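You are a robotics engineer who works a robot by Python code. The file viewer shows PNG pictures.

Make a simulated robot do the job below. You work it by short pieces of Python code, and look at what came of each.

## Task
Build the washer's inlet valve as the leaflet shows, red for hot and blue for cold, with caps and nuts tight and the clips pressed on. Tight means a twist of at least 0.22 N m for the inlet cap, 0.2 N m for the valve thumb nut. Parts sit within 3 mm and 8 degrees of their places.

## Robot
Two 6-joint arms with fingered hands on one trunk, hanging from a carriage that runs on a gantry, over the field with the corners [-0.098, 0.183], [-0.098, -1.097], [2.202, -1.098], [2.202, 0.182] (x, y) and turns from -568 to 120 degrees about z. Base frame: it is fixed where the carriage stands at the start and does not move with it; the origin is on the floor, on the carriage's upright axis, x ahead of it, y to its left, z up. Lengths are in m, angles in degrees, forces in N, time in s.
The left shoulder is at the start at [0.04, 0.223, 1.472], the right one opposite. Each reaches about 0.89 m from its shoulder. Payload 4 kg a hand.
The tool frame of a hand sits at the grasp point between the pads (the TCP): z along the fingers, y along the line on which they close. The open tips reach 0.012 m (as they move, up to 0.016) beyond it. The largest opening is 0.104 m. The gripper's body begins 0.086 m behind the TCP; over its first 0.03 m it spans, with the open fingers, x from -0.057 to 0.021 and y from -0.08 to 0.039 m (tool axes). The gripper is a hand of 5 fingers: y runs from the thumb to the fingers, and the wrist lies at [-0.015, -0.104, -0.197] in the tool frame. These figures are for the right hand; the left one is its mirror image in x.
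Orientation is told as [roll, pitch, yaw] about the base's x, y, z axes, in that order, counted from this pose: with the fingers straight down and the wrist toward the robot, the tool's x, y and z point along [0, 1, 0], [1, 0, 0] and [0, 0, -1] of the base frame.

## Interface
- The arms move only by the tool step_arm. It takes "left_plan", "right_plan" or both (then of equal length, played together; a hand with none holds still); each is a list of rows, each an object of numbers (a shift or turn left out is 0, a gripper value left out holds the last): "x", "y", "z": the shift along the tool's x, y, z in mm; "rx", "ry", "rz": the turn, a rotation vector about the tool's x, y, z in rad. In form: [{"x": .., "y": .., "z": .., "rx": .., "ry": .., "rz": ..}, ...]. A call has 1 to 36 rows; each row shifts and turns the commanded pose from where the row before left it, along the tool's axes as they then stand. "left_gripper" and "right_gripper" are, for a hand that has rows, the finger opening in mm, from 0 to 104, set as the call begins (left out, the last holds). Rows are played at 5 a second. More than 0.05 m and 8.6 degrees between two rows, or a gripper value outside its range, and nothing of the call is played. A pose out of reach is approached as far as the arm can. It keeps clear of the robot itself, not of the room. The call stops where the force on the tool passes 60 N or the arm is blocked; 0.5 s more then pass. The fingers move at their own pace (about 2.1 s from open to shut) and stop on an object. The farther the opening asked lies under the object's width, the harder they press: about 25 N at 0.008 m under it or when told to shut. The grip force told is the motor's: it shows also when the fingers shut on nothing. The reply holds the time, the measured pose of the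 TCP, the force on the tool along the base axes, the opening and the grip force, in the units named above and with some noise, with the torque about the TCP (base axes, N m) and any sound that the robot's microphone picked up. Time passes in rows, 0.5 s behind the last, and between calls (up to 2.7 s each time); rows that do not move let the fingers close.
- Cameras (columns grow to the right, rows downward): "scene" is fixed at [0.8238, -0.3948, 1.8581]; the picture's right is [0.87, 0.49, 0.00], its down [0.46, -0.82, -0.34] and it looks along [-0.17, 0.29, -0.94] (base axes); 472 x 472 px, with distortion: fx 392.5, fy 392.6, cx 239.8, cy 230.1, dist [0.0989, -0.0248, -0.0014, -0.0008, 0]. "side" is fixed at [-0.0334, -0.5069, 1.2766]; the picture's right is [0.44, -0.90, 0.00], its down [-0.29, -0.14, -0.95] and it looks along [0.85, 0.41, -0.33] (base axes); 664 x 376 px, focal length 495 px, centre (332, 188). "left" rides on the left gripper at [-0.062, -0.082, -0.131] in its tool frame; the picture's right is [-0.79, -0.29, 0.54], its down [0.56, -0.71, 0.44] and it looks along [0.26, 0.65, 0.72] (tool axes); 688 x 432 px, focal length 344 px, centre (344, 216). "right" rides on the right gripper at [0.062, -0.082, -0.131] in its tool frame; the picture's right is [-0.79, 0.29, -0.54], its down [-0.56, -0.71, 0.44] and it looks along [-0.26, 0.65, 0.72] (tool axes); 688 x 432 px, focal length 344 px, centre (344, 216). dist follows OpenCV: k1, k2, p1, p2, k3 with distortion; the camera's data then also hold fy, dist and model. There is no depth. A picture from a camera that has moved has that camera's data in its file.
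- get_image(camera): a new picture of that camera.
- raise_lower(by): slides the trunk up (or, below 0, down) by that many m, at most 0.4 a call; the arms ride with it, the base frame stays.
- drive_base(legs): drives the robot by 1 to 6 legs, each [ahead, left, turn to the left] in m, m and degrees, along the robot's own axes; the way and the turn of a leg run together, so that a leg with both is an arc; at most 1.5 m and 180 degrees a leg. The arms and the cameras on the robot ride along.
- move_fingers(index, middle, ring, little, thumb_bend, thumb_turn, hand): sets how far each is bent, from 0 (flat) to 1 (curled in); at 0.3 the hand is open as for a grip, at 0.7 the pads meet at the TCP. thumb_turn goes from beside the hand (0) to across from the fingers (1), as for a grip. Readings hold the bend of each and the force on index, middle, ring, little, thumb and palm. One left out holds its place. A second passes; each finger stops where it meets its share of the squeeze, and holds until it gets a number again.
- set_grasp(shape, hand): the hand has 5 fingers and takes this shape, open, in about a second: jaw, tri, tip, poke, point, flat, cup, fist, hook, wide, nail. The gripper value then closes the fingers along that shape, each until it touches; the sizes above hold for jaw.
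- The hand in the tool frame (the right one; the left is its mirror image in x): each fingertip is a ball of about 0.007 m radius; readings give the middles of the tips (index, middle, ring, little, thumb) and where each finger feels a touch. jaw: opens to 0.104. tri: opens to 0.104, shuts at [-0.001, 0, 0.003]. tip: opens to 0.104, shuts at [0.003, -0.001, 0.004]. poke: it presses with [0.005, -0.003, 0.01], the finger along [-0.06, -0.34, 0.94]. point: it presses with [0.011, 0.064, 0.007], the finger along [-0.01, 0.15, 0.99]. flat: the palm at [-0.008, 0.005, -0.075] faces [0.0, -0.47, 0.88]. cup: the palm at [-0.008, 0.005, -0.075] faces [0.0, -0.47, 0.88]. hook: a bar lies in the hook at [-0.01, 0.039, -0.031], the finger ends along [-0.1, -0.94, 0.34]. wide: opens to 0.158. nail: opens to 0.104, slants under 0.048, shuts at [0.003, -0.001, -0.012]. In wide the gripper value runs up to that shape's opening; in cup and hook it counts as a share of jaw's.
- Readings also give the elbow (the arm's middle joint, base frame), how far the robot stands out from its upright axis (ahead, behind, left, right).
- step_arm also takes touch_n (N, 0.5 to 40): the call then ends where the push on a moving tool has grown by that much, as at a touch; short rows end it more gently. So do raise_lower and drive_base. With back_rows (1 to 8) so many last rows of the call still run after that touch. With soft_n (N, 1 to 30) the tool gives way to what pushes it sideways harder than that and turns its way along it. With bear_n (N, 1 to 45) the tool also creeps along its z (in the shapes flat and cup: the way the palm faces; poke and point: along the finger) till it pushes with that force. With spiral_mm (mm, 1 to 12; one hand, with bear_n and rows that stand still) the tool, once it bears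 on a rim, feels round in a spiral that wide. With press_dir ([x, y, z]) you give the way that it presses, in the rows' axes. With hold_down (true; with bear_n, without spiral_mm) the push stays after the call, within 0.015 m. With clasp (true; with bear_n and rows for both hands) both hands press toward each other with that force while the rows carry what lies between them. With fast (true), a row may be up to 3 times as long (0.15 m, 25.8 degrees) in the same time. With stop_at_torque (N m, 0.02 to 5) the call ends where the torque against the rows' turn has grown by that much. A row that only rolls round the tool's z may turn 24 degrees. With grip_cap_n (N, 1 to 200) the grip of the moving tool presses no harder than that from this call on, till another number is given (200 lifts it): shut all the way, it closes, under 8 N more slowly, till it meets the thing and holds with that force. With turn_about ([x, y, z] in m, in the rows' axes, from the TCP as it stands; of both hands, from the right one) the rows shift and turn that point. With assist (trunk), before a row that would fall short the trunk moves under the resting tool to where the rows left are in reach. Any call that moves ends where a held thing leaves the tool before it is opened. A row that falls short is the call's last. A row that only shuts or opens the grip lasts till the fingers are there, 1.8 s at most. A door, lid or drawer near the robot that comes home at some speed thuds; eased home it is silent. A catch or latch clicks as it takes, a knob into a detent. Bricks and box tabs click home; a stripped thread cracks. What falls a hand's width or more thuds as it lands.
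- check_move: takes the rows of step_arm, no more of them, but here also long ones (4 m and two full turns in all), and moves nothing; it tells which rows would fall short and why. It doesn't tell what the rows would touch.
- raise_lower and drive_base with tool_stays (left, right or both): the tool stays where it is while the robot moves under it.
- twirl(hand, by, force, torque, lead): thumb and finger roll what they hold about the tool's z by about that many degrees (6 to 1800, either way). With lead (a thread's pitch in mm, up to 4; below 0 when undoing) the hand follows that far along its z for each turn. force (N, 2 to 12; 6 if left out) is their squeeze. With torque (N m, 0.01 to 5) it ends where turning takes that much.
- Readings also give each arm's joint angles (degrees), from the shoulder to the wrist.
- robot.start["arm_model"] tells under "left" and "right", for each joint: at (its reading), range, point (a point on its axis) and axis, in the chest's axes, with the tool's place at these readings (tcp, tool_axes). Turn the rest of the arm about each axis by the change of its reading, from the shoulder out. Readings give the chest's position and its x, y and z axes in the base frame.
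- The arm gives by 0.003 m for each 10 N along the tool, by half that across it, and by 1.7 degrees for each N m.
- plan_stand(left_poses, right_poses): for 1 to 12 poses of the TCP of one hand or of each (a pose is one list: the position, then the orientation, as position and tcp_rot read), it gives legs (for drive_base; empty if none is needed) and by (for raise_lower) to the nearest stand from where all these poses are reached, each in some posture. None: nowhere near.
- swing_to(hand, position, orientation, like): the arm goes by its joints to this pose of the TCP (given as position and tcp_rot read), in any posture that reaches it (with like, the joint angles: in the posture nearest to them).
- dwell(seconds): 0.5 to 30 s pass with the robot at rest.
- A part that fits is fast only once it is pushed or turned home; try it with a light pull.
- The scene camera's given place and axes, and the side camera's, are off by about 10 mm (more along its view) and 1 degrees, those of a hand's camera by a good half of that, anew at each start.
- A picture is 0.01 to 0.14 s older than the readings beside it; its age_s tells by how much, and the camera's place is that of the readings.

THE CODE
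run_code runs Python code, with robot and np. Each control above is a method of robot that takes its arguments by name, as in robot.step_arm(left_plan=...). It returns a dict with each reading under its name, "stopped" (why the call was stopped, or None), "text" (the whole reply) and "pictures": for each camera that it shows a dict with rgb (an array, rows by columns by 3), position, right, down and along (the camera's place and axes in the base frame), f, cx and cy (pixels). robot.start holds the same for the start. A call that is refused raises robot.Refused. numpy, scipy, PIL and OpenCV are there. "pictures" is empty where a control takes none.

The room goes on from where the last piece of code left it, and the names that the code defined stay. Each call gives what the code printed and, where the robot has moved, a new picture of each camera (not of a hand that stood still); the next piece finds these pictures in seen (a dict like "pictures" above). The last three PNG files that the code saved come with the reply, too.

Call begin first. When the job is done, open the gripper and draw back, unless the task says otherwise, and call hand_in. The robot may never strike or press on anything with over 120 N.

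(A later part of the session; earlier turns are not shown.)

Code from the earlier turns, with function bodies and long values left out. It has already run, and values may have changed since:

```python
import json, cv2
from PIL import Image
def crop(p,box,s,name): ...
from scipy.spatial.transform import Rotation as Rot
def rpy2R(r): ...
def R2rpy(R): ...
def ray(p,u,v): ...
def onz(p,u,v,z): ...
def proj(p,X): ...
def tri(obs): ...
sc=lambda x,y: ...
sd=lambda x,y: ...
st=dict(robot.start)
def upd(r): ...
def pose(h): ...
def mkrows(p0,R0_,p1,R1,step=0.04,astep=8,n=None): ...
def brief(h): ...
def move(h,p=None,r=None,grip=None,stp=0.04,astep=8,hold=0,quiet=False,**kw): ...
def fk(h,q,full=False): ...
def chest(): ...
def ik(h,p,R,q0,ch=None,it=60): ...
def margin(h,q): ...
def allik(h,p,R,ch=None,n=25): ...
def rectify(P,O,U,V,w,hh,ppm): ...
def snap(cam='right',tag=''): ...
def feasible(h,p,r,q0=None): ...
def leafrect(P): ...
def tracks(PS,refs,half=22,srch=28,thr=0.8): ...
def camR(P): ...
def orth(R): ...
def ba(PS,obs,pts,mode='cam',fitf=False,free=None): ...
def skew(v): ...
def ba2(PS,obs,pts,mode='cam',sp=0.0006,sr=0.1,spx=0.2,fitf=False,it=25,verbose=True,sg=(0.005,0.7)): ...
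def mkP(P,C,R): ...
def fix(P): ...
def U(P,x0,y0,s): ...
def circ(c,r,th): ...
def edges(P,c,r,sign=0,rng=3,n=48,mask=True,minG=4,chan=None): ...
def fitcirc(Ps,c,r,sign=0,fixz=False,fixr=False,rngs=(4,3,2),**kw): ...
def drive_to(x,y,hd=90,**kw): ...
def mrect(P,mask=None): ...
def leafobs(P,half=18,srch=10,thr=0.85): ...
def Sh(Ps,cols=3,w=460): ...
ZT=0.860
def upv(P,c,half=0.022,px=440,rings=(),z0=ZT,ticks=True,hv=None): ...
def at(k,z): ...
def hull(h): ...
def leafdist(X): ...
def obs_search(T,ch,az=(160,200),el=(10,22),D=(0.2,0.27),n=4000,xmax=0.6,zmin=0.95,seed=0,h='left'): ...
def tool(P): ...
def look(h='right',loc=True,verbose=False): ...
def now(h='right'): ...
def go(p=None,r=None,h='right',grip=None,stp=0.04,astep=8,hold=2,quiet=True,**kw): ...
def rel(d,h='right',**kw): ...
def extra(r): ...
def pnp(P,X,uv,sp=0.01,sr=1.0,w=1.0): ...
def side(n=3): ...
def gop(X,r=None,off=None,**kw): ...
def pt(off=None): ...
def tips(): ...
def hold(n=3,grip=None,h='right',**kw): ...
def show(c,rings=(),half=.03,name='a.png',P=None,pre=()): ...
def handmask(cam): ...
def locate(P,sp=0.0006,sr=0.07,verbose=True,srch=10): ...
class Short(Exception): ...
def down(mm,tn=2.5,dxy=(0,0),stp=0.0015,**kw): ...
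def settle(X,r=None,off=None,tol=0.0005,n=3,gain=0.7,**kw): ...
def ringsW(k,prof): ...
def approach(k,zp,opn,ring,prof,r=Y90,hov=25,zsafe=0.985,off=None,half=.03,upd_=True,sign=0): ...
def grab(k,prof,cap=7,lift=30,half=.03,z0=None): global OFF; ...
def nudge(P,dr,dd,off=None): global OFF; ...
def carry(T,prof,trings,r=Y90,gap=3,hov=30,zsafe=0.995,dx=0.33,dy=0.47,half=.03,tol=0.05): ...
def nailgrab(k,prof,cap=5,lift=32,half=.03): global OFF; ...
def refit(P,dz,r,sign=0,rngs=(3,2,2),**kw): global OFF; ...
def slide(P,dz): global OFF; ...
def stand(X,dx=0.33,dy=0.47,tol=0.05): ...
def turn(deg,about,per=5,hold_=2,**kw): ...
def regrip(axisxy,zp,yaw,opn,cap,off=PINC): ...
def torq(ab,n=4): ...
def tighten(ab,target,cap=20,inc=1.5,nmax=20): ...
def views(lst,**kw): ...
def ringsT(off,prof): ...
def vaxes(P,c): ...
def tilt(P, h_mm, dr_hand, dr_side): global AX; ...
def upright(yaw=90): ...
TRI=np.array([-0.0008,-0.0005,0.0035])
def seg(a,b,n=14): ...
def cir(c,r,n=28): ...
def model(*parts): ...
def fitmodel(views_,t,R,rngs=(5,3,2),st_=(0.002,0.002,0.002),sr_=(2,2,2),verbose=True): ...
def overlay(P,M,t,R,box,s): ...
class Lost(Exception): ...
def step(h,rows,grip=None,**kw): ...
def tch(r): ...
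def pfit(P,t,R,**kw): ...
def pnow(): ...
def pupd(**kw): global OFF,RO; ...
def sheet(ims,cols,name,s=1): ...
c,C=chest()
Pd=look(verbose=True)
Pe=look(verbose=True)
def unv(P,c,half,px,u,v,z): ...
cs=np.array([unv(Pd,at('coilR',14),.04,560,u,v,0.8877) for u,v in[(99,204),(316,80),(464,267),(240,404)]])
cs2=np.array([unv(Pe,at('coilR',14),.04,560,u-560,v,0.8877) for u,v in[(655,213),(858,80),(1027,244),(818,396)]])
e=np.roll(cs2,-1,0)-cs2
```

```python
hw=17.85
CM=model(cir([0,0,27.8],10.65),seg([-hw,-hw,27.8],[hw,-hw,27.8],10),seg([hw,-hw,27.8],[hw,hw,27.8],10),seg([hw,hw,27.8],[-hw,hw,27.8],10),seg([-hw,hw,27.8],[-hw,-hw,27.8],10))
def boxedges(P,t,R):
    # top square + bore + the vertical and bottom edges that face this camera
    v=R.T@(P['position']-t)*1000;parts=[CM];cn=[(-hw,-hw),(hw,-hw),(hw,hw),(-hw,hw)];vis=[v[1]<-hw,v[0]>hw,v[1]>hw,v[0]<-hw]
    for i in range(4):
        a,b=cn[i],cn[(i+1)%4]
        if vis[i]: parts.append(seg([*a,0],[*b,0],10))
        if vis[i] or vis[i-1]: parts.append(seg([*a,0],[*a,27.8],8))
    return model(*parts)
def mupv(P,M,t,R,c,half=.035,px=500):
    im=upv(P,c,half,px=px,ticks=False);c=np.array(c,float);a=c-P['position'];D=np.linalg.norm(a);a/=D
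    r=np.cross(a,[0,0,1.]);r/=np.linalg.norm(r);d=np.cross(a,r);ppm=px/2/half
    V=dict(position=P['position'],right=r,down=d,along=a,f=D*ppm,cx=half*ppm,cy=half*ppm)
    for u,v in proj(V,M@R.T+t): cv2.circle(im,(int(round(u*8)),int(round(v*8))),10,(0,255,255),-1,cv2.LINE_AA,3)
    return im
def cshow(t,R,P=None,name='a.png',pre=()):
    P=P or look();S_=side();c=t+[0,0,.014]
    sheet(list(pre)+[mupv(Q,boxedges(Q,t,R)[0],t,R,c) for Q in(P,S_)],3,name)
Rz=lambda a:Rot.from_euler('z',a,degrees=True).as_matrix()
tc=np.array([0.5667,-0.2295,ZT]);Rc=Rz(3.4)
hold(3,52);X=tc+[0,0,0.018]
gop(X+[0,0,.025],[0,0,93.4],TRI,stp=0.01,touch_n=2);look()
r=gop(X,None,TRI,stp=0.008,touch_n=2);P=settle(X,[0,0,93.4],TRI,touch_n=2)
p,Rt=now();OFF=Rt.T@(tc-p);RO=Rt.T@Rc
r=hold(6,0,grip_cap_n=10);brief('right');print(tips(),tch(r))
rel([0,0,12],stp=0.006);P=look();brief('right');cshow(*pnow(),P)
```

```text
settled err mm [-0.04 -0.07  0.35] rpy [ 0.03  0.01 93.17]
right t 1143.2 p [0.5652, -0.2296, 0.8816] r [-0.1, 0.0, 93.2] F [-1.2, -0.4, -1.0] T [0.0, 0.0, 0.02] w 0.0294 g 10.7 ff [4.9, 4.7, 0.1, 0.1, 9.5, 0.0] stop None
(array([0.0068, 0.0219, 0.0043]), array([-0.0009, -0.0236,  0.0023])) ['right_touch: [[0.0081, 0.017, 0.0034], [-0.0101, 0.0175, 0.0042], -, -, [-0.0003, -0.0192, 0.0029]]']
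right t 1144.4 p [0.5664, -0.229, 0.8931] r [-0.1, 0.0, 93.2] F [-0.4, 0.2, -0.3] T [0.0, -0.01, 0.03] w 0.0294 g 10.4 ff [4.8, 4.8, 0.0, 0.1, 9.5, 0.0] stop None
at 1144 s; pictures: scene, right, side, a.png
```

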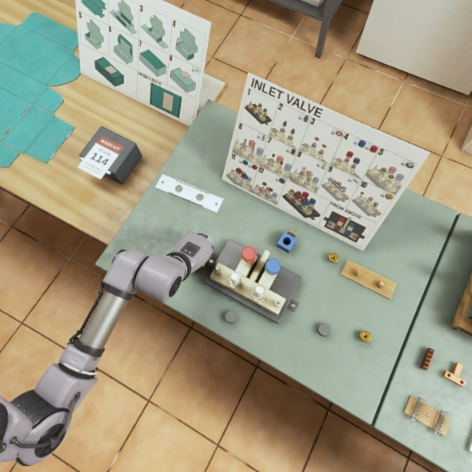

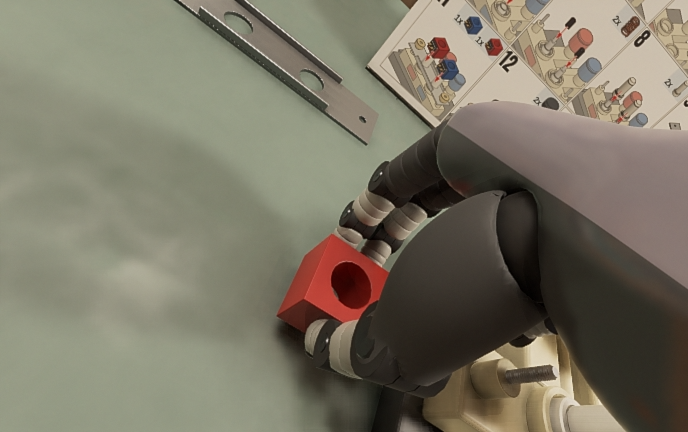

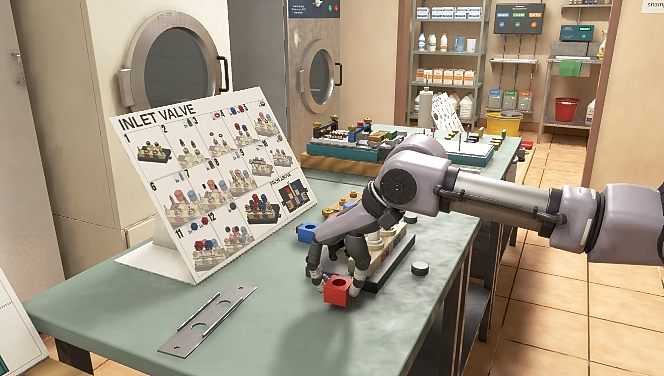

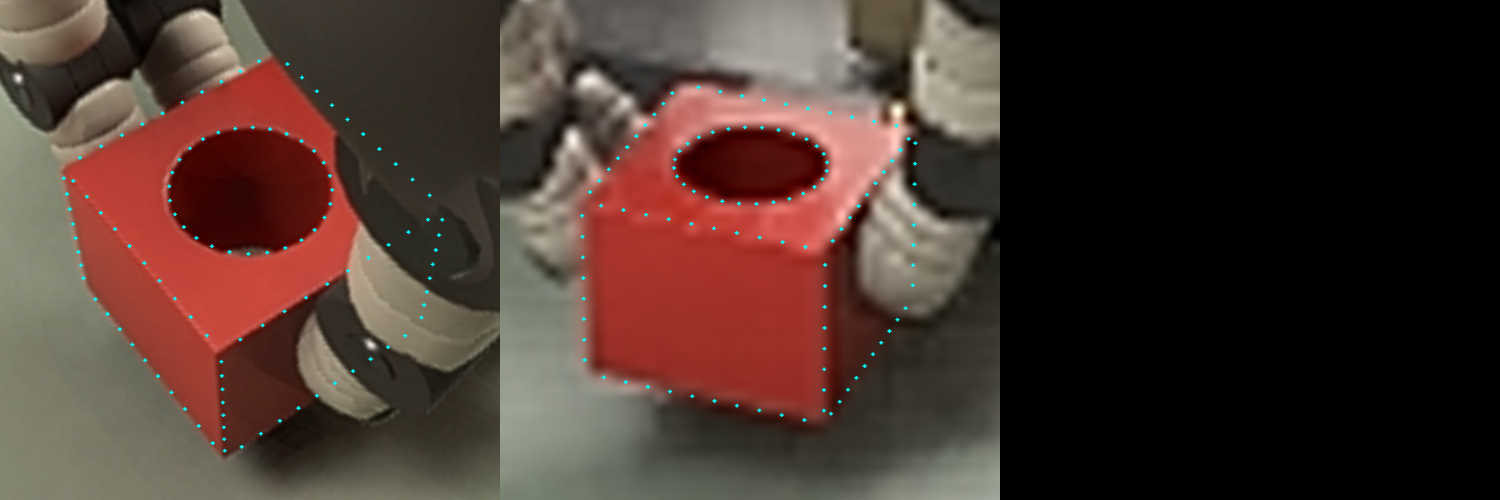

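```python
rel([-10,0,20],stp=0.01)
drive_to(0.12,-0.595);look();brief('right')
tc=np.array([0.460,-0.160,ZT])
gop(tc+[0,0,.02],[0,0,93.4],OFF,stp=0.015);look();gop(tc+[0,0,.003],None,OFF,stp=0.008);look()
r=down(6,2.5);P=look();tc,Rc=pnow();print(tc)
hold(4,52);rel([0,0,45],stp=0.015);P=look(verbose=True);S_=side();tc[2]=ZT
tc,Rc=fitmodel([(Q,boxedges(Q,tc,Rc)) for Q in(P,S_)],tc,Rz(3.4),st_=(.002,.002,1e-5),sr_=(.01,.01,2));print(tc,Rot.from_matrix(Rc).as_euler('xyz',degrees=True))
cshow(tc,Rc,P)
go([0.47,-0.085,0.93],[0,0,90],stp=0.02);Pf=look();Image.fromarray(cv2.resize(Pf['rgb'][130:400,50:450],None,fx=3,fy=3,interpolation=cv2.INTER_CUBIC)).save('b.png')
```

```text
base [0.1201, -0.5955, 1.4145] None
right t 1147.0 p [0.4666, -0.1348, 0.9132] r [-0.1, 0.0, 93.2] F [0.5, 0.3, -1.3] T [-0.01, 0.02, 0.0] w 0.0294 g 10.1 ff [5.0, 4.7, 0.1, 0.1, 9.6, 0.1] stop None
right t 1151.6 p [0.4607, -0.1593, 0.8806] r [0.0, 0.0, 93.2] F [0.1, 0.0, 1.6] T [0.02, 0.03, 0.04] w 0.0289 g 10.0 ff [5.2, 4.6, 0.1, 0.1, 9.6, 0.1] stop stopped in row 5 (right hand): the force on the tool changed by as much as was asked; the commanded pose now lies on the row's line, as far along as the tool got
[ 0.4605 -0.1597  0.8595]
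loc n 3 0 d [0. 0. 0.] [0. 0. 0.]
fit d [-0.97 -1.32  0.  ] [ 0.   -0.   -0.81] res 0.46
[ 0.4595 -0.161   0.86  ] [ 0.0003 -0.0001  2.5898]
at 1156 s; pictures: scene, right, left, side, a.png, b.png
```

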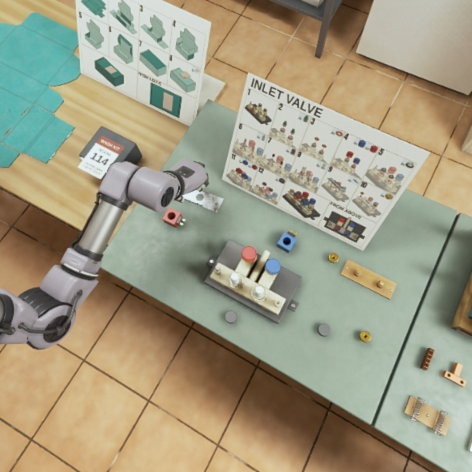

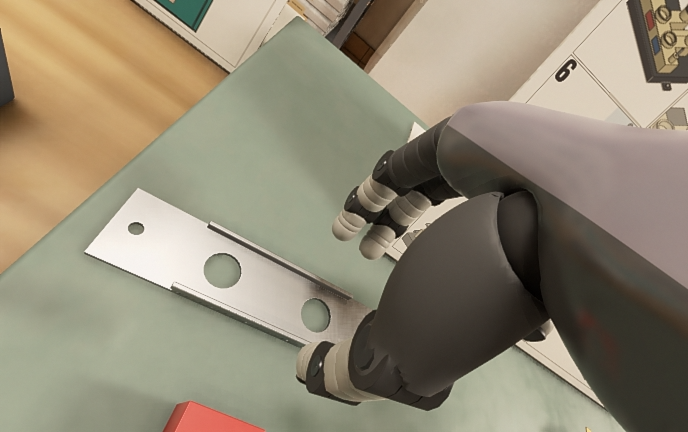

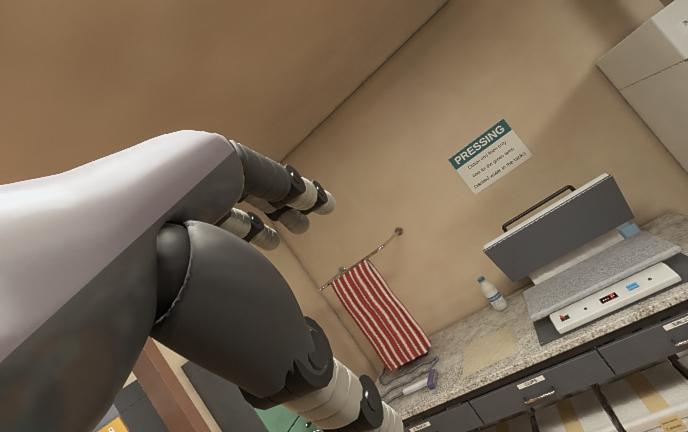

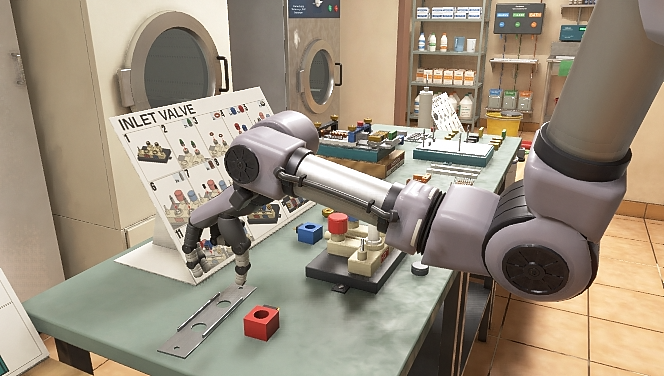

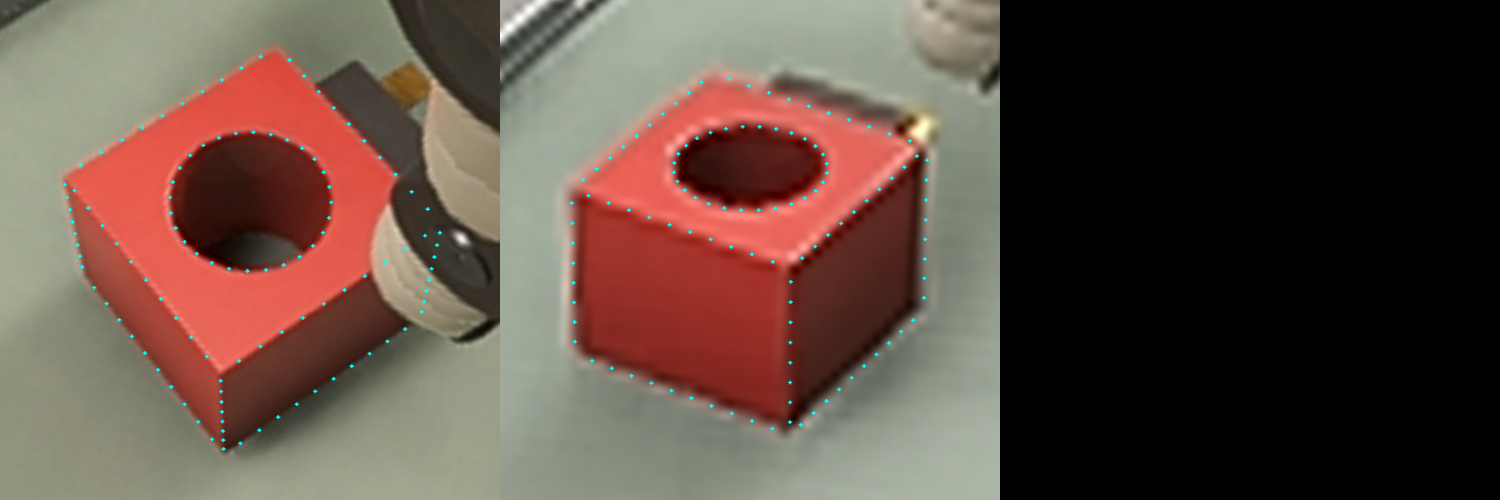

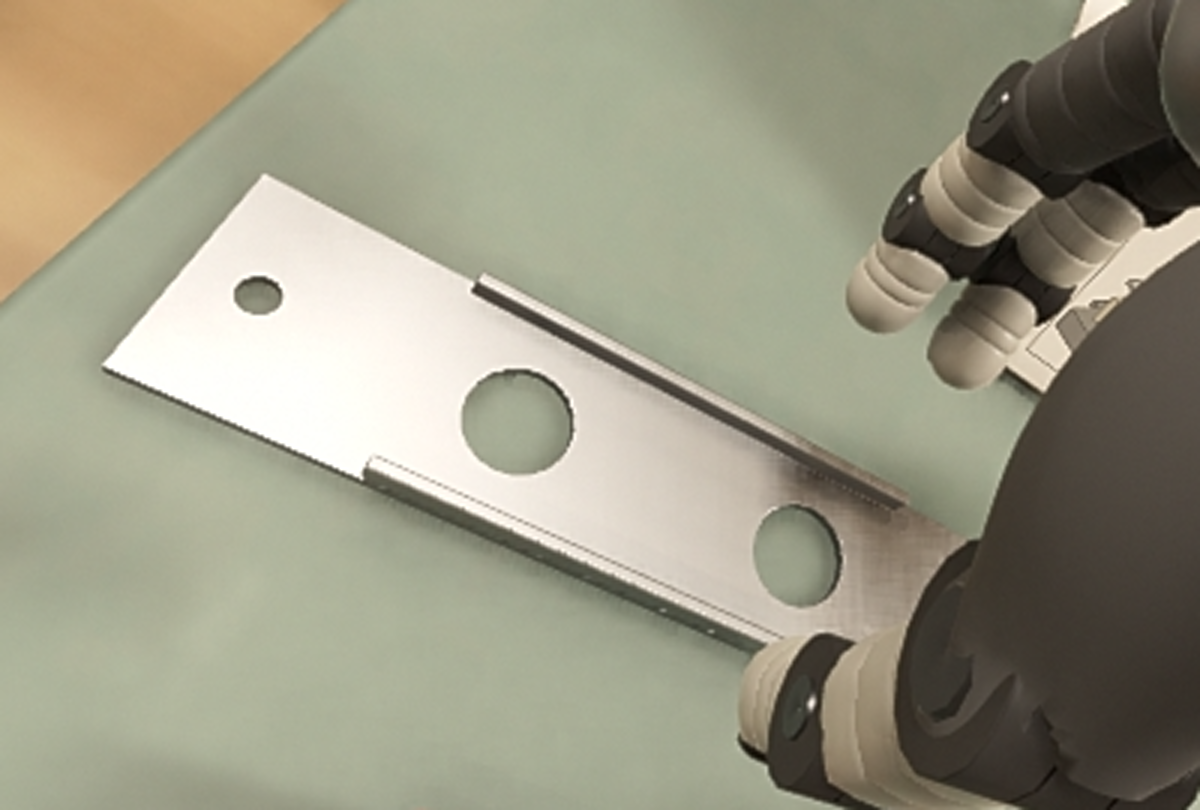

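```python
f3=lambda u,v,z:onz(Pf,(u+.5)/3-.5+50,(v+.5)/3-.5+130,ZT+z/1000)
hs=[fitcirc([Pf],f3(u,v,2),r,0,fixz=True,mask=False,rngs=(3,2)) for u,v,r in((258,295,.0036),(517,421,.0105),(798,555,.0105))];print(hs)
hs=np.array([h[0] for h in hs]);d=hs[2]-hs[0];pa=np.degrees(np.arctan2(d[1],d[0]));R3=Rz(pa);t3=np.r_[(hs[1]+hs[2])[:2]/2,ZT];print(pa,t3,np.linalg.norm(np.diff(hs,axis=0),axis=1))
loc=lambda u,v,z:((f3(u,v,z)-t3)@R3*1000).round(2)
print('corners',loc(265,175,2),loc(103,366,2),loc(104,370,0),'far lip base',loc(473,290,2),loc(896,511,2),'near base',loc(364,480,2))
for z in(5,6,7,8): print(z,loc(481,279,z),loc(484,273,z),loc(366,462,z),loc(374,456,z),loc(908,497,z))
```

```text
[(array([ 0.3764, -0.081 ,  0.862 ]), np.float64(0.003747547798617838), 0.09415899564874712, 1), (array([ 0.4263, -0.0766,  0.862 ]), np.float64(0.0106984229726133), 0.10138391720126746, 1), (array([ 0.4903, -0.0709,  0.862 ]), np.float64(0.010772613245412645), 0.10493981270392616, 1)]
5.075567233308404 [ 0.4583 -0.0738  0.86  ] [0.0501 0.0642]
corners [-93.89  21.82   2.  ] [-94.03 -22.06   2.  ] [-93.96 -21.92   0.  ] far lip base [-51.62  20.37   2.  ] [52.65 19.71  2.  ] near base [-50.86 -21.99   2.  ]
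5 [-51.41  21.7    5.  ] [-51.51  23.2    5.  ] [-52.12 -20.06   5.  ] [-51.5  -18.57   5.  ] [53.26 22.67  5.  ]
6 [-51.42  21.14   6.  ] [-51.52  22.63   6.  ] [-52.12 -20.4    6.  ] [-51.51 -18.92   6.  ] [52.71 22.11  6.  ]
7 [-51.42  20.58   7.  ] [-51.52  22.06   7.  ] [-52.12 -20.74   7.  ] [-51.51 -19.27   7.  ] [52.16 21.54  7.  ]
8 [-51.43  20.02   8.  ] [-51.53  21.5    8.  ] [-52.12 -21.09   8.  ] [-51.52 -19.62   8.  ] [51.6  20.97  8.  ]
at 1156 s; pictures: none, as the robot has not moved
```

```python
PM2=model(cir([-82,0,2],3.75,14),cir([-32,0,2],10.72),seg([-94,-21.9,1.5],[-94,21.9,1.5]),seg([-94,21.9,2],[-54,21.9,2]),seg([-94,-21.9,2],[-54,-21.9,2]),seg([-52,21.6,8],[10,21.6,8],18),seg([-52,-21.9,0],[-10,-21.9,0],14))
hold(3,54);X=t3+[0,0,0.0075]
gop(X+[0,0,.02],[0,0,90+pa],TRI,stp=0.012,touch_n=3);P=settle(X+[0,0,.02],[0,0,90+pa],TRI,n=1)
t3,R3=pfit(P,t3,R3,st_=(.002,.002,1e-5),sr_=(.01,.01,1));X=t3+[0,0,0.0075]
gop(X+[0,0,.004],None,TRI,stp=0.008,touch_n=2);settle(X+[0,0,.004],None,TRI,n=2)
r=down(8,2);r=hold(6,bear_n=5);brief('right');P=look();p,R=now();print([(p+R@np.array(t)).round(4) for t in st['right_fingertips']] if 'right_fingertips' in st else [(p+R@t).round(4) for t in tips()])
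r=hold(8,0,grip_cap_n=8,bear_n=5);brief('right');print(tips(),tch(r));P=look();p,R=now();print([(p+R@t).round(4) for t in tips()])
t4,R4=pfit(P,t3,R3,st_=(.002,.002,1e-5),sr_=(.01,.01,1));OFF=R.T@(t4-p);RO=R.T@R4
sheet([overlay(P,PM2[0],t4,R4,(50,100,450,400),2),upv(side(),t3+[0,0,.01],.05,px=600)],2,'a.png')
```

```text
settled err mm [0.38 0.21 0.77] rpy [ 0.1  -0.34 95.14]
fit d [-0.12 -0.5   0.  ] [ 0.    0.   -0.27] res 0.61
plate [ 0.4582 -0.0743  0.86  ] [0.   0.   4.81] in tool [-0.29 -1.33 31.76]
settled err mm [-0.08 -0.4   0.69] rpy [ 0.08 -0.31 95.17]
right t 1164.1 p [0.4574, -0.0742, 0.8716] r [0.1, -0.3, 95.2] F [0.7, 0.5, 0.0] T [-0.01, -0.02, -0.02] w 0.0544 g 0.1 ff [0.1, 0.1, 0.0, 0.0, 0.1, 0.0] stop stopped in row 4 (right hand): the force on the tool changed by as much as was asked; the commanded pose now lies on the row's line, as far along as the tool got
right t 1165.8 p [0.4571, -0.0729, 0.8729] r [0.0, -0.5, 95.2] F [-0.5, -1.3, 5.6] T [0.08, 0.01, 0.02] w 0.0528 g 0.1 ff [2.2, 1.7, 0.0, 0.0, 1.2, 0.0] stop None
[array([ 0.4454, -0.0399,  0.8687]), array([ 0.4649, -0.0385,  0.8686]), array([ 0.4833, -0.0788,  0.9273]), array([ 0.4998, -0.0788,  0.9344]), array([ 0.4615, -0.1068,  0.8706])]
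right t 1167.6 p [0.4574, -0.0731, 0.8716] r [0.0, -0.4, 95.2] F [-0.6, -0.7, 5.5] T [-0.02, 0.0, -0.01] w 0.0373 g 8.3 ff [6.5, 3.7, 0.1, 0.1, 10.6, 0.0] stop None
(array([0.0077, 0.024 , 0.0033]), array([ 0.0003, -0.029 ,  0.0028])) ['right_touch: [[0.0091, 0.0209, 0.0065], [-0.01, 0.0187, 0.004], -, -, [0.0007, -0.0282, 0.0061]]']
[array([ 0.4482, -0.0495,  0.8689]), array([ 0.4603, -0.1016,  0.8691])]
fit d [ 0.88 -1.51  0.  ] [ 0.    0.   -0.17] res 0.51
plate [ 0.4591 -0.0758  0.86  ] [0.   0.01 4.63] in tool [-0.73 -3.19 12.02]
at 1168 s; pictures: scene, right, side, a.png
```

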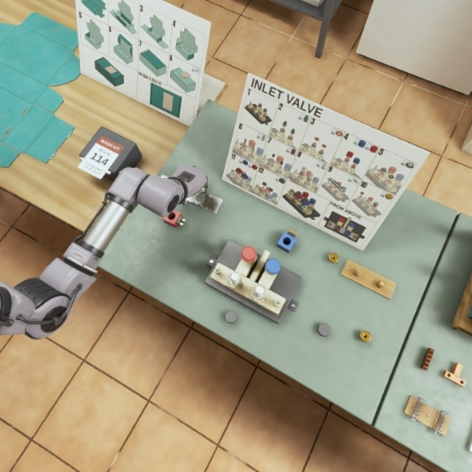

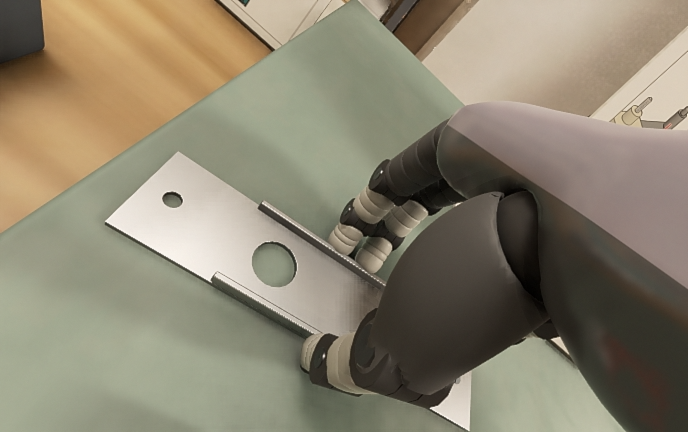

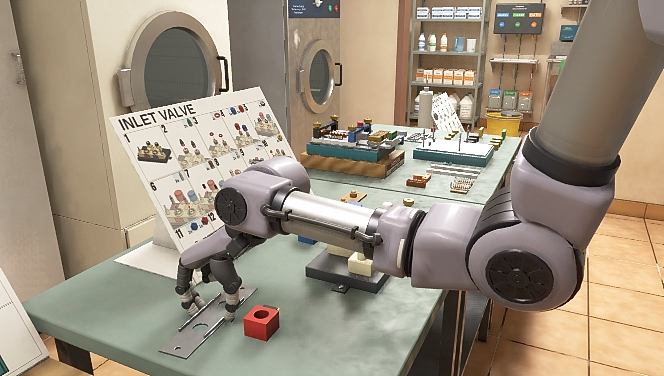

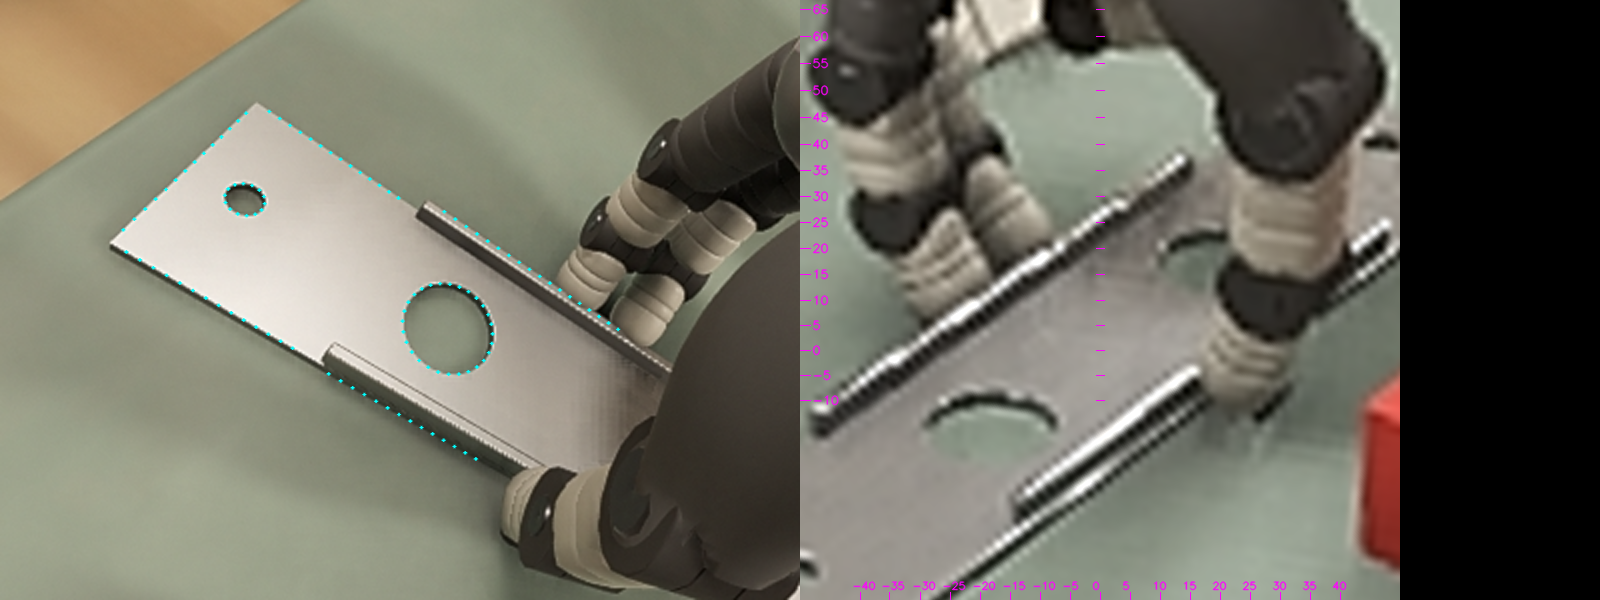

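```python
rel([0,0,8],stp=0.003,hold=0);brief('right');w0=st['right_width']
rel([0,0,26],stp=0.005,hold=0);brief('right')
P=look();t5,R5=pnow()
if st['right_width']>w0-0.0025:
    d=tc-t5;rel([d[0]*1000,d[1]*1000,0],stp=0.01,hold=1);brief('right');P=look();t5,R5=pnow();print(t5)
    i0=overlay(P,PM2[0],t5,R5,(50,100,450,400),2)
    r=down(10,2.0,stp=0.002);brief('right');P=look();t5,R5=pnow();print(t5)
    sheet([i0,upv(side(),t5,.05,px=600)],2,'a.png')
```

```text
right t 1168.5 p [0.4571, -0.0744, 0.8771] r [0.1, -0.1, 95.3] F [-0.5, 0.5, -2.1] T [0.01, -0.01, -0.02] w 0.0366 g 8.1 ff [4.2, 3.6, 0.0, 0.0, 7.6, 0.0] stop None
right t 1170.2 p [0.4565, -0.075, 0.9047] r [0.1, -0.3, 95.1] F [0.1, 0.5, -2.1] T [-0.03, 0.01, 0.01] w 0.0366 g 8.7 ff [4.0, 3.6, 0.0, 0.1, 7.5, 0.0] stop None
right t 1172.6 p [0.4589, -0.1582, 0.9049] r [0.2, -0.3, 95.1] F [0.3, 0.5, -2.0] T [0.02, -0.02, -0.01] w 0.0371 g 7.9 ff [4.0, 4.5, 0.0, 0.1, 8.2, 0.0] stop None
[ 0.46   -0.161   0.8919]
right t 1174.0 p [0.4597, -0.1578, 0.9015] r [0.1, -0.2, 95.2] F [-0.6, -0.4, -0.5] T [0.0, -0.03, 0.0] w 0.0369 g 8.4 ff [4.0, 4.3, 0.1, 0.0, 8.5, 0.0] stop stopped in row 4 (right hand): the force on the tool changed by as much as was asked; the commanded pose now lies on the row's line, as far along as the tool got
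right t 1174.0 p [0.4597, -0.1578, 0.9015] r [0.1, -0.2, 95.2] F [-0.6, -0.4, -0.5] T [0.0, -0.03, 0.0] w 0.0369 g 8.4 ff [4.0, 4.3, 0.1, 0.0, 8.5, 0.0] stop stopped in row 4 (right hand): the force on the tool changed by as much as was asked; the commanded pose now lies on the row's line, as far along as the tool got
[ 0.4604 -0.1609  0.889 ]
at 1174 s; pictures: scene, right, side, a.png
```

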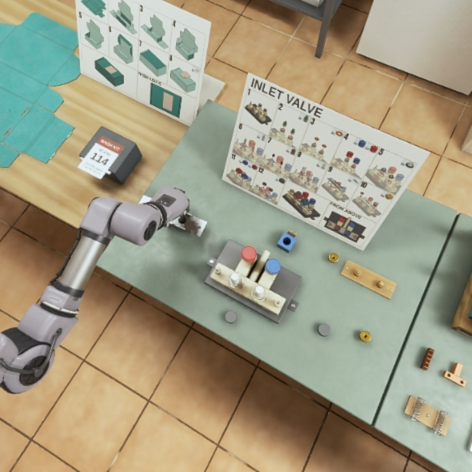

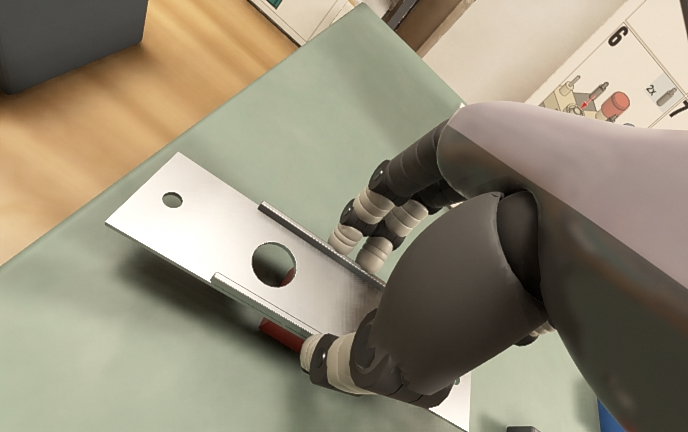

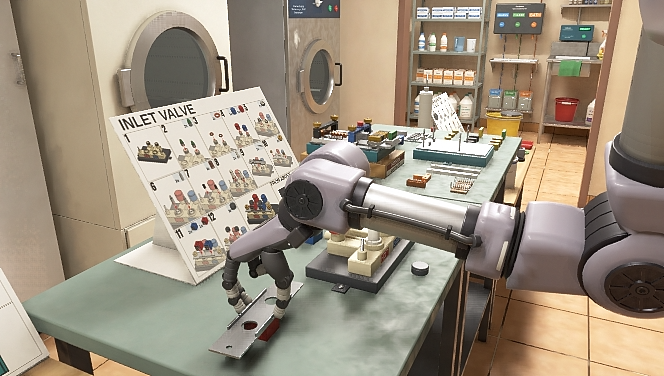

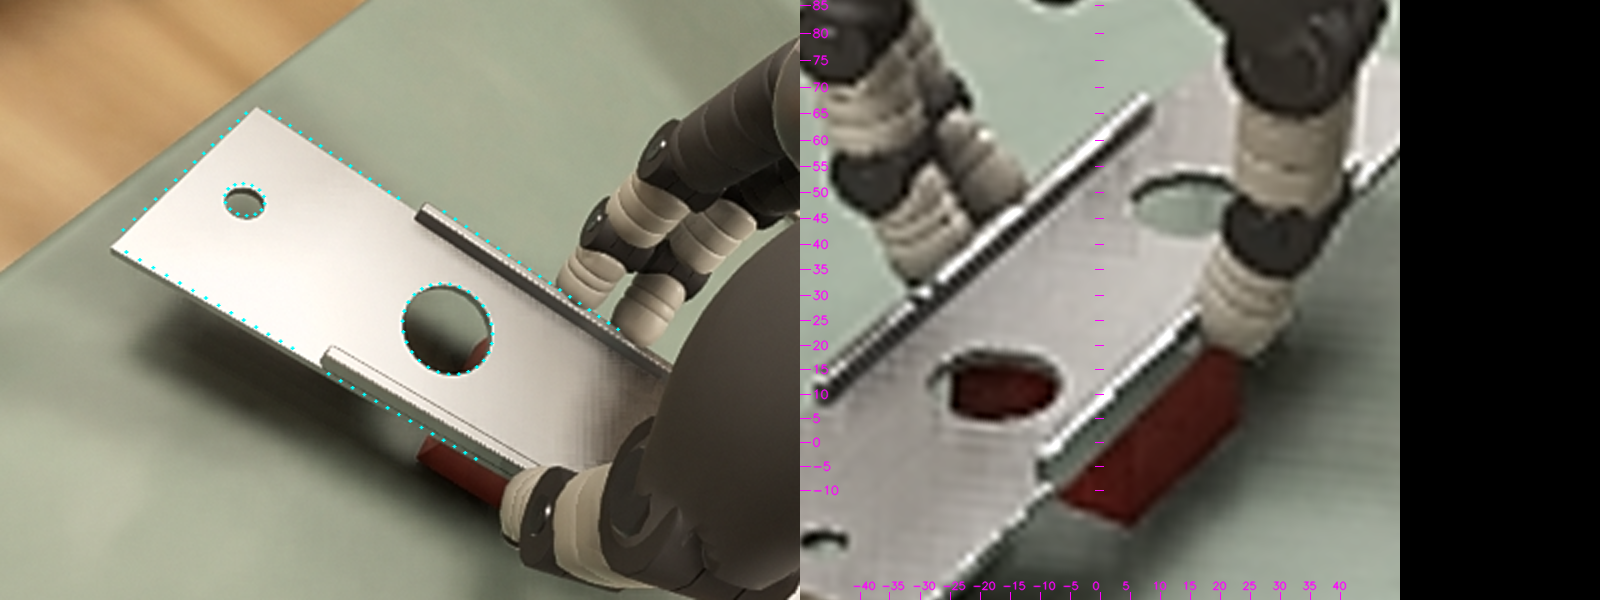

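```python
rel([0,0,-1.0],stp=0.001);brief('right')
hold(4,53);P=look();t5,R5=pnow();t5[2]=0.8879;R5=Rz(Rot.from_matrix(R5).as_euler('xyz',degrees=True)[2])
t5,R5=pfit(P,t5,R5,st_=(.002,.002,1e-5),sr_=(.01,.01,1));pa=Rot.from_matrix(R5).as_euler('xyz',degrees=True)[2]
TRI2=np.array([-0.0008,-0.002,0.0033]);X=t5+[0,0,0.0028]
gop(X,[0,0,90+pa],TRI2,stp=0.003,touch_n=2);P=settle(X,[0,0,90+pa],TRI2,n=3);Pg=P
t5,R5=pfit(P,t5,R5,st_=(.002,.002,1e-5),sr_=(.01,.01,1))
r=hold(8,0,grip_cap_n=14);brief('right');print(tips(),tch(r));P=look();p,R=now();print([(p+R@t).round(4) for t in tips()])
t4,R4=pfit(P,t5,R5,st_=(.002,.002,1e-5),sr_=(.01,.01,1));OFF=R.T@(t4-p);RO=R.T@R4
i0=overlay(P,PM2[0],t4,R4,(50,100,450,400),2)
rel([0,0,8],stp=0.003);r=upd(robot.dwell(seconds=3));brief('right');print(tips(),tch(r));P=look()
sheet([i0,overlay(P,PM2[0],*pnow(),(50,100,450,400),2),upv(side(),pnow()[0],.05,px=600)],2,'a.png')
```

```text
right t 1174.9 p [0.4597, -0.1578, 0.901] r [0.0, -0.3, 95.1] F [-1.2, -0.3, -0.3] T [-0.03, -0.03, -0.04] w 0.0381 g 8.1 ff [4.8, 3.5, 0.0, 0.1, 8.4, 0.0] stop None
fit d [-0.02 -0.24  0.  ] [ 0.    0.   -0.33] res 0.56
plate [ 0.4606 -0.1609  0.8879] [0.   0.   4.38] in tool [-0.69 -3.41 10.94]
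settled err mm [ 0.05  0.39 -0.39] rpy [-0.18  0.16 94.29]
fit d [0.1  0.73 0.  ] [0.   0.   0.15] res 0.79
plate [ 0.4607 -0.1602  0.8879] [0.   0.01 4.52] in tool [-0.86 -1.66  5.71]
right t 1182.4 p [0.4592, -0.1587, 0.8933] r [-0.2, 0.1, 94.3] F [-1.6, -0.4, -0.3] T [0.0, 0.0, 0.02] w 0.0381 g 13.6 ff [6.9, 6.8, 0.1, 0.1, 13.0, 0.0] stop None
(array([0.0079, 0.0251, 0.004 ]), array([ 0.0001, -0.0282,  0.003 ])) ['right_touch: [[0.0083, 0.0202, 0.0041], [-0.0102, 0.0212, 0.0032], -, -, [0.0002, -0.0233, 0.004]]']
[array([ 0.4499, -0.1341,  0.8893]), array([ 0.4617, -0.1867,  0.8904])]
fit d [0.04 0.52 0.  ] [ 0.    0.   -0.35] res 0.77
plate [ 0.4607 -0.1597  0.8879] [0.   0.01 4.18] in tool [-0.95 -1.2   5.43]
right t 1186.5 p [0.4593, -0.1599, 0.9009] r [-0.2, 0.2, 94.3] F [1.1, -0.6, -2.2] T [0.0, 0.0, 0.01] w 0.0378 g 14.0 ff [6.4, 6.5, 0.1, 0.0, 13.0, 0.0] stop None
(array([0.0082, 0.0245, 0.0037]), array([ 0.0001, -0.0282,  0.003 ])) ['right_touch: [[0.0077, 0.0205, 0.004], [-0.0097, 0.0218, 0.0033], -, -, [-0.0002, -0.0231, 0.0033]]']
sheet scaled to (1080, 1440, 3)
sheet scaled to (972, 1296, 3)
at 1187 s; pictures: scene, side, a.png
```

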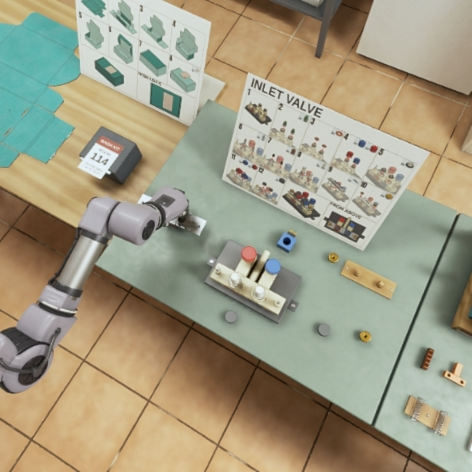

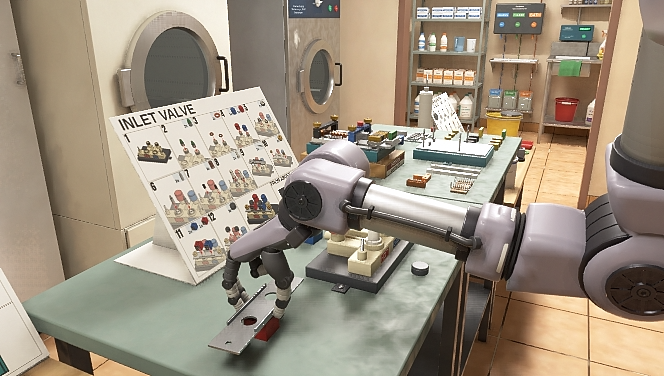

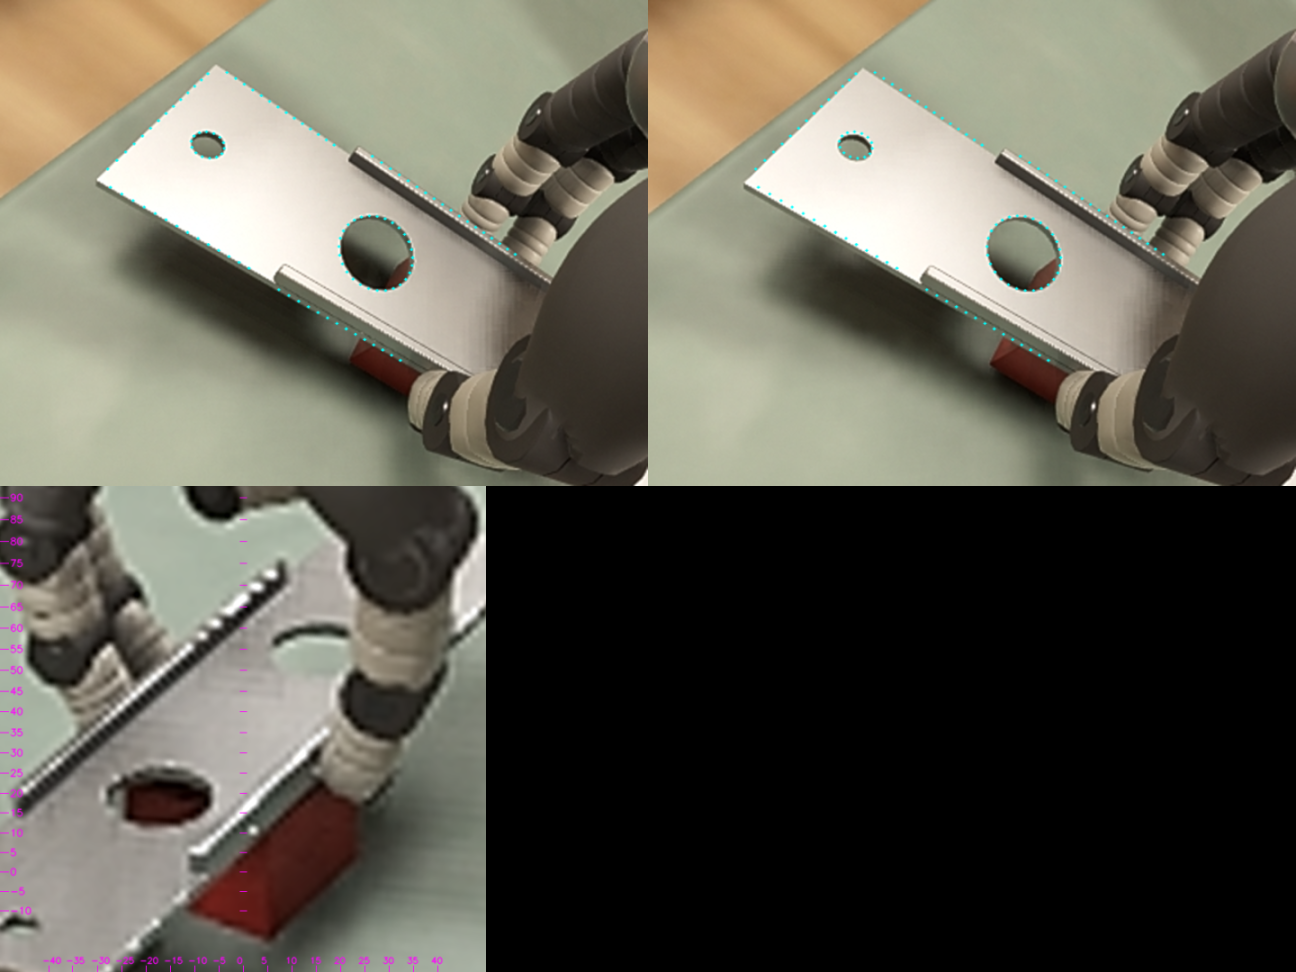

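```python
def both(P,S_,t,R,**kw):
    PS=model(cir([-82,0,2],3.75,14),cir([-32,0,2],10.72),cir([32,0,2],10.72),seg([-94,-21.9,2],[-94,21.9,2]),seg([-94,21.9,2],[-54,21.9,2]),seg([-94,-21.9,1],[-54,-21.9,1]),seg([54,21.9,2],[94,21.9,2]),seg([54,-21.9,1],[94,-21.9,1]),seg([94,-21.9,2],[94,21.9,2]))
    return fitmodel([(P,PM2),(S_,PS)],t,R,**kw),PS
def holes(P):
    t,R=pnow();out=[]
    for x,r in((-0.082,0.00375),(-0.032,0.01072)):
        c0=t+R@np.array([x,0,0.002]);c=fitcirc([P],c0,r,0,fixz=True,fixr=True,mask=False,rngs=(4,2))[0];out.append(proj(P,c))
    return np.round(out,2).ravel()
print(holes(P))
for i in range(3):
    rel([0,0,16],stp=0.008,hold=0);rel([0,0,-16],stp=0.008,hold=0);P=look();print(holes(P),st['right_width'])
rel([0,-15,6],stp=0.008,hold=0);rel([0,15,-6],stp=0.008,hold=0)
upd(robot.dwell(seconds=10));P=look();print(holes(P),st['right_width']);brief('right')
```

```text
[177.31 190.66 282.36 255.68]
[177.35 190.62 282.34 255.66] 0.0378
[177.36 190.65 282.32 255.68] 0.0378
[179.53 185.2  282.55 253.6 ] 0.0376
[178.02 188.95 282.45 255.77] 0.0371
right t 1204.8 p [0.4593, -0.1594, 0.9019] r [-0.2, 0.2, 94.3] F [0.0, 0.1, -1.9] T [-0.03, 0.01, 0.02] w 0.0371 g 14.2 ff [6.2, 6.3, 0.0, 0.1, 12.4, 0.1] stop None
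at 1205 s; pictures: scene, side
```

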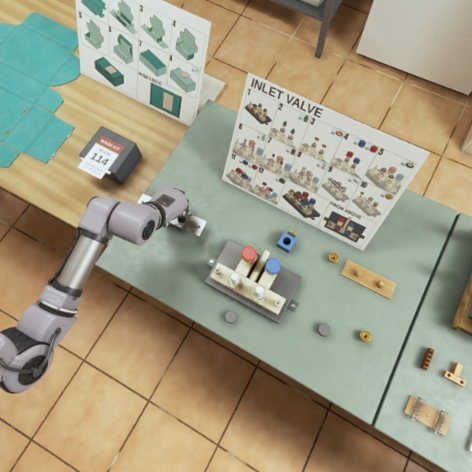

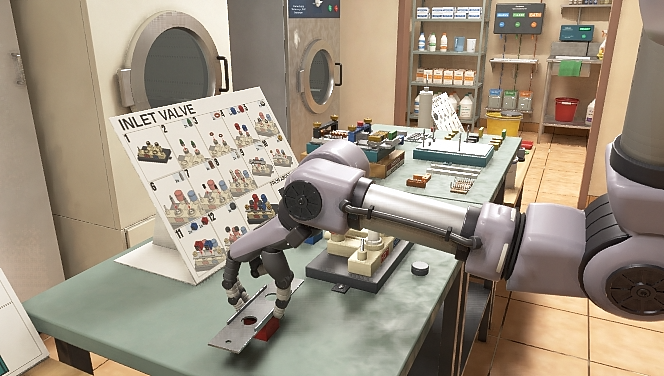

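```python
rel([0,0,92],stp=0.008);brief('right');P=look();print(holes(P))
go([0.46,-0.13,0.995],[0,0,90],stp=0.01,astep=2);P=look();print(holes(P))
r=drive_to(0.12,-0.705);brief('right');P=look();print(holes(P))
assert not r['stopped']
r=drive_to(0.385,-0.705);brief('right');P=look(verbose=True);print(holes(P));S_=side(5)
(t6,R6),PS=both(P,S_,*pnow());print(t6,Rot.from_matrix(R6).as_euler('xyz',degrees=True))
sheet([overlay(P,PM2[0],t6,R6,(50,100,550,432),2),mupv(S_,PS[0],t6,R6,t6-[0,0,.02],.075,px=664)],2,'a.png')
```

```text
right t 1207.7 p [0.4594, -0.1583, 0.9947] r [-0.2, 0.2, 94.3] F [-0.8, -0.1, -1.7] T [-0.02, 0.0, 0.0] w 0.0374 g 14.0 ff [6.0, 7.0, 0.0, 0.0, 13.0, 0.0] stop None
[177.06 191.63 281.54 256.72]
[176.99 191.81 281.53 256.81]
base [0.1198, -0.7058, 1.4142] None
right t 1210.3 p [0.4609, -0.2406, 0.9955] r [0.1, -0.1, 90.1] F [0.3, -0.1, -1.2] T [0.02, -0.02, -0.04] w 0.0374 g 13.6 ff [6.1, 6.9, 0.0, 0.0, 12.9, 0.0] stop None
[176.84 192.14 281.5  256.74]
base [0.3863, -0.7049, 1.4141] None
right t 1212.1 p [0.7268, -0.2385, 0.9956] r [0.1, -0.1, 90.2] F [1.1, 0.1, -1.8] T [0.01, 0.04, -0.01] w 0.0374 g 14.1 ff [5.9, 6.9, 0.0, 0.1, 13.0, 0.1] stop None
loc n 71 1 d [-0.01  0.    0.08] [0.   0.01 0.06]
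[177.03 191.67 281.71 256.82]
fit d [ 0.12 -0.61 -0.06] [ 0.64 -1.07 -0.17] res 0.48
[ 0.7279 -0.2402  0.9902] [ 0.8964 -0.739   0.0208]
sheet scaled to (598, 1800, 3)
at 1212 s; pictures: scene, right, left, side, a.png
```

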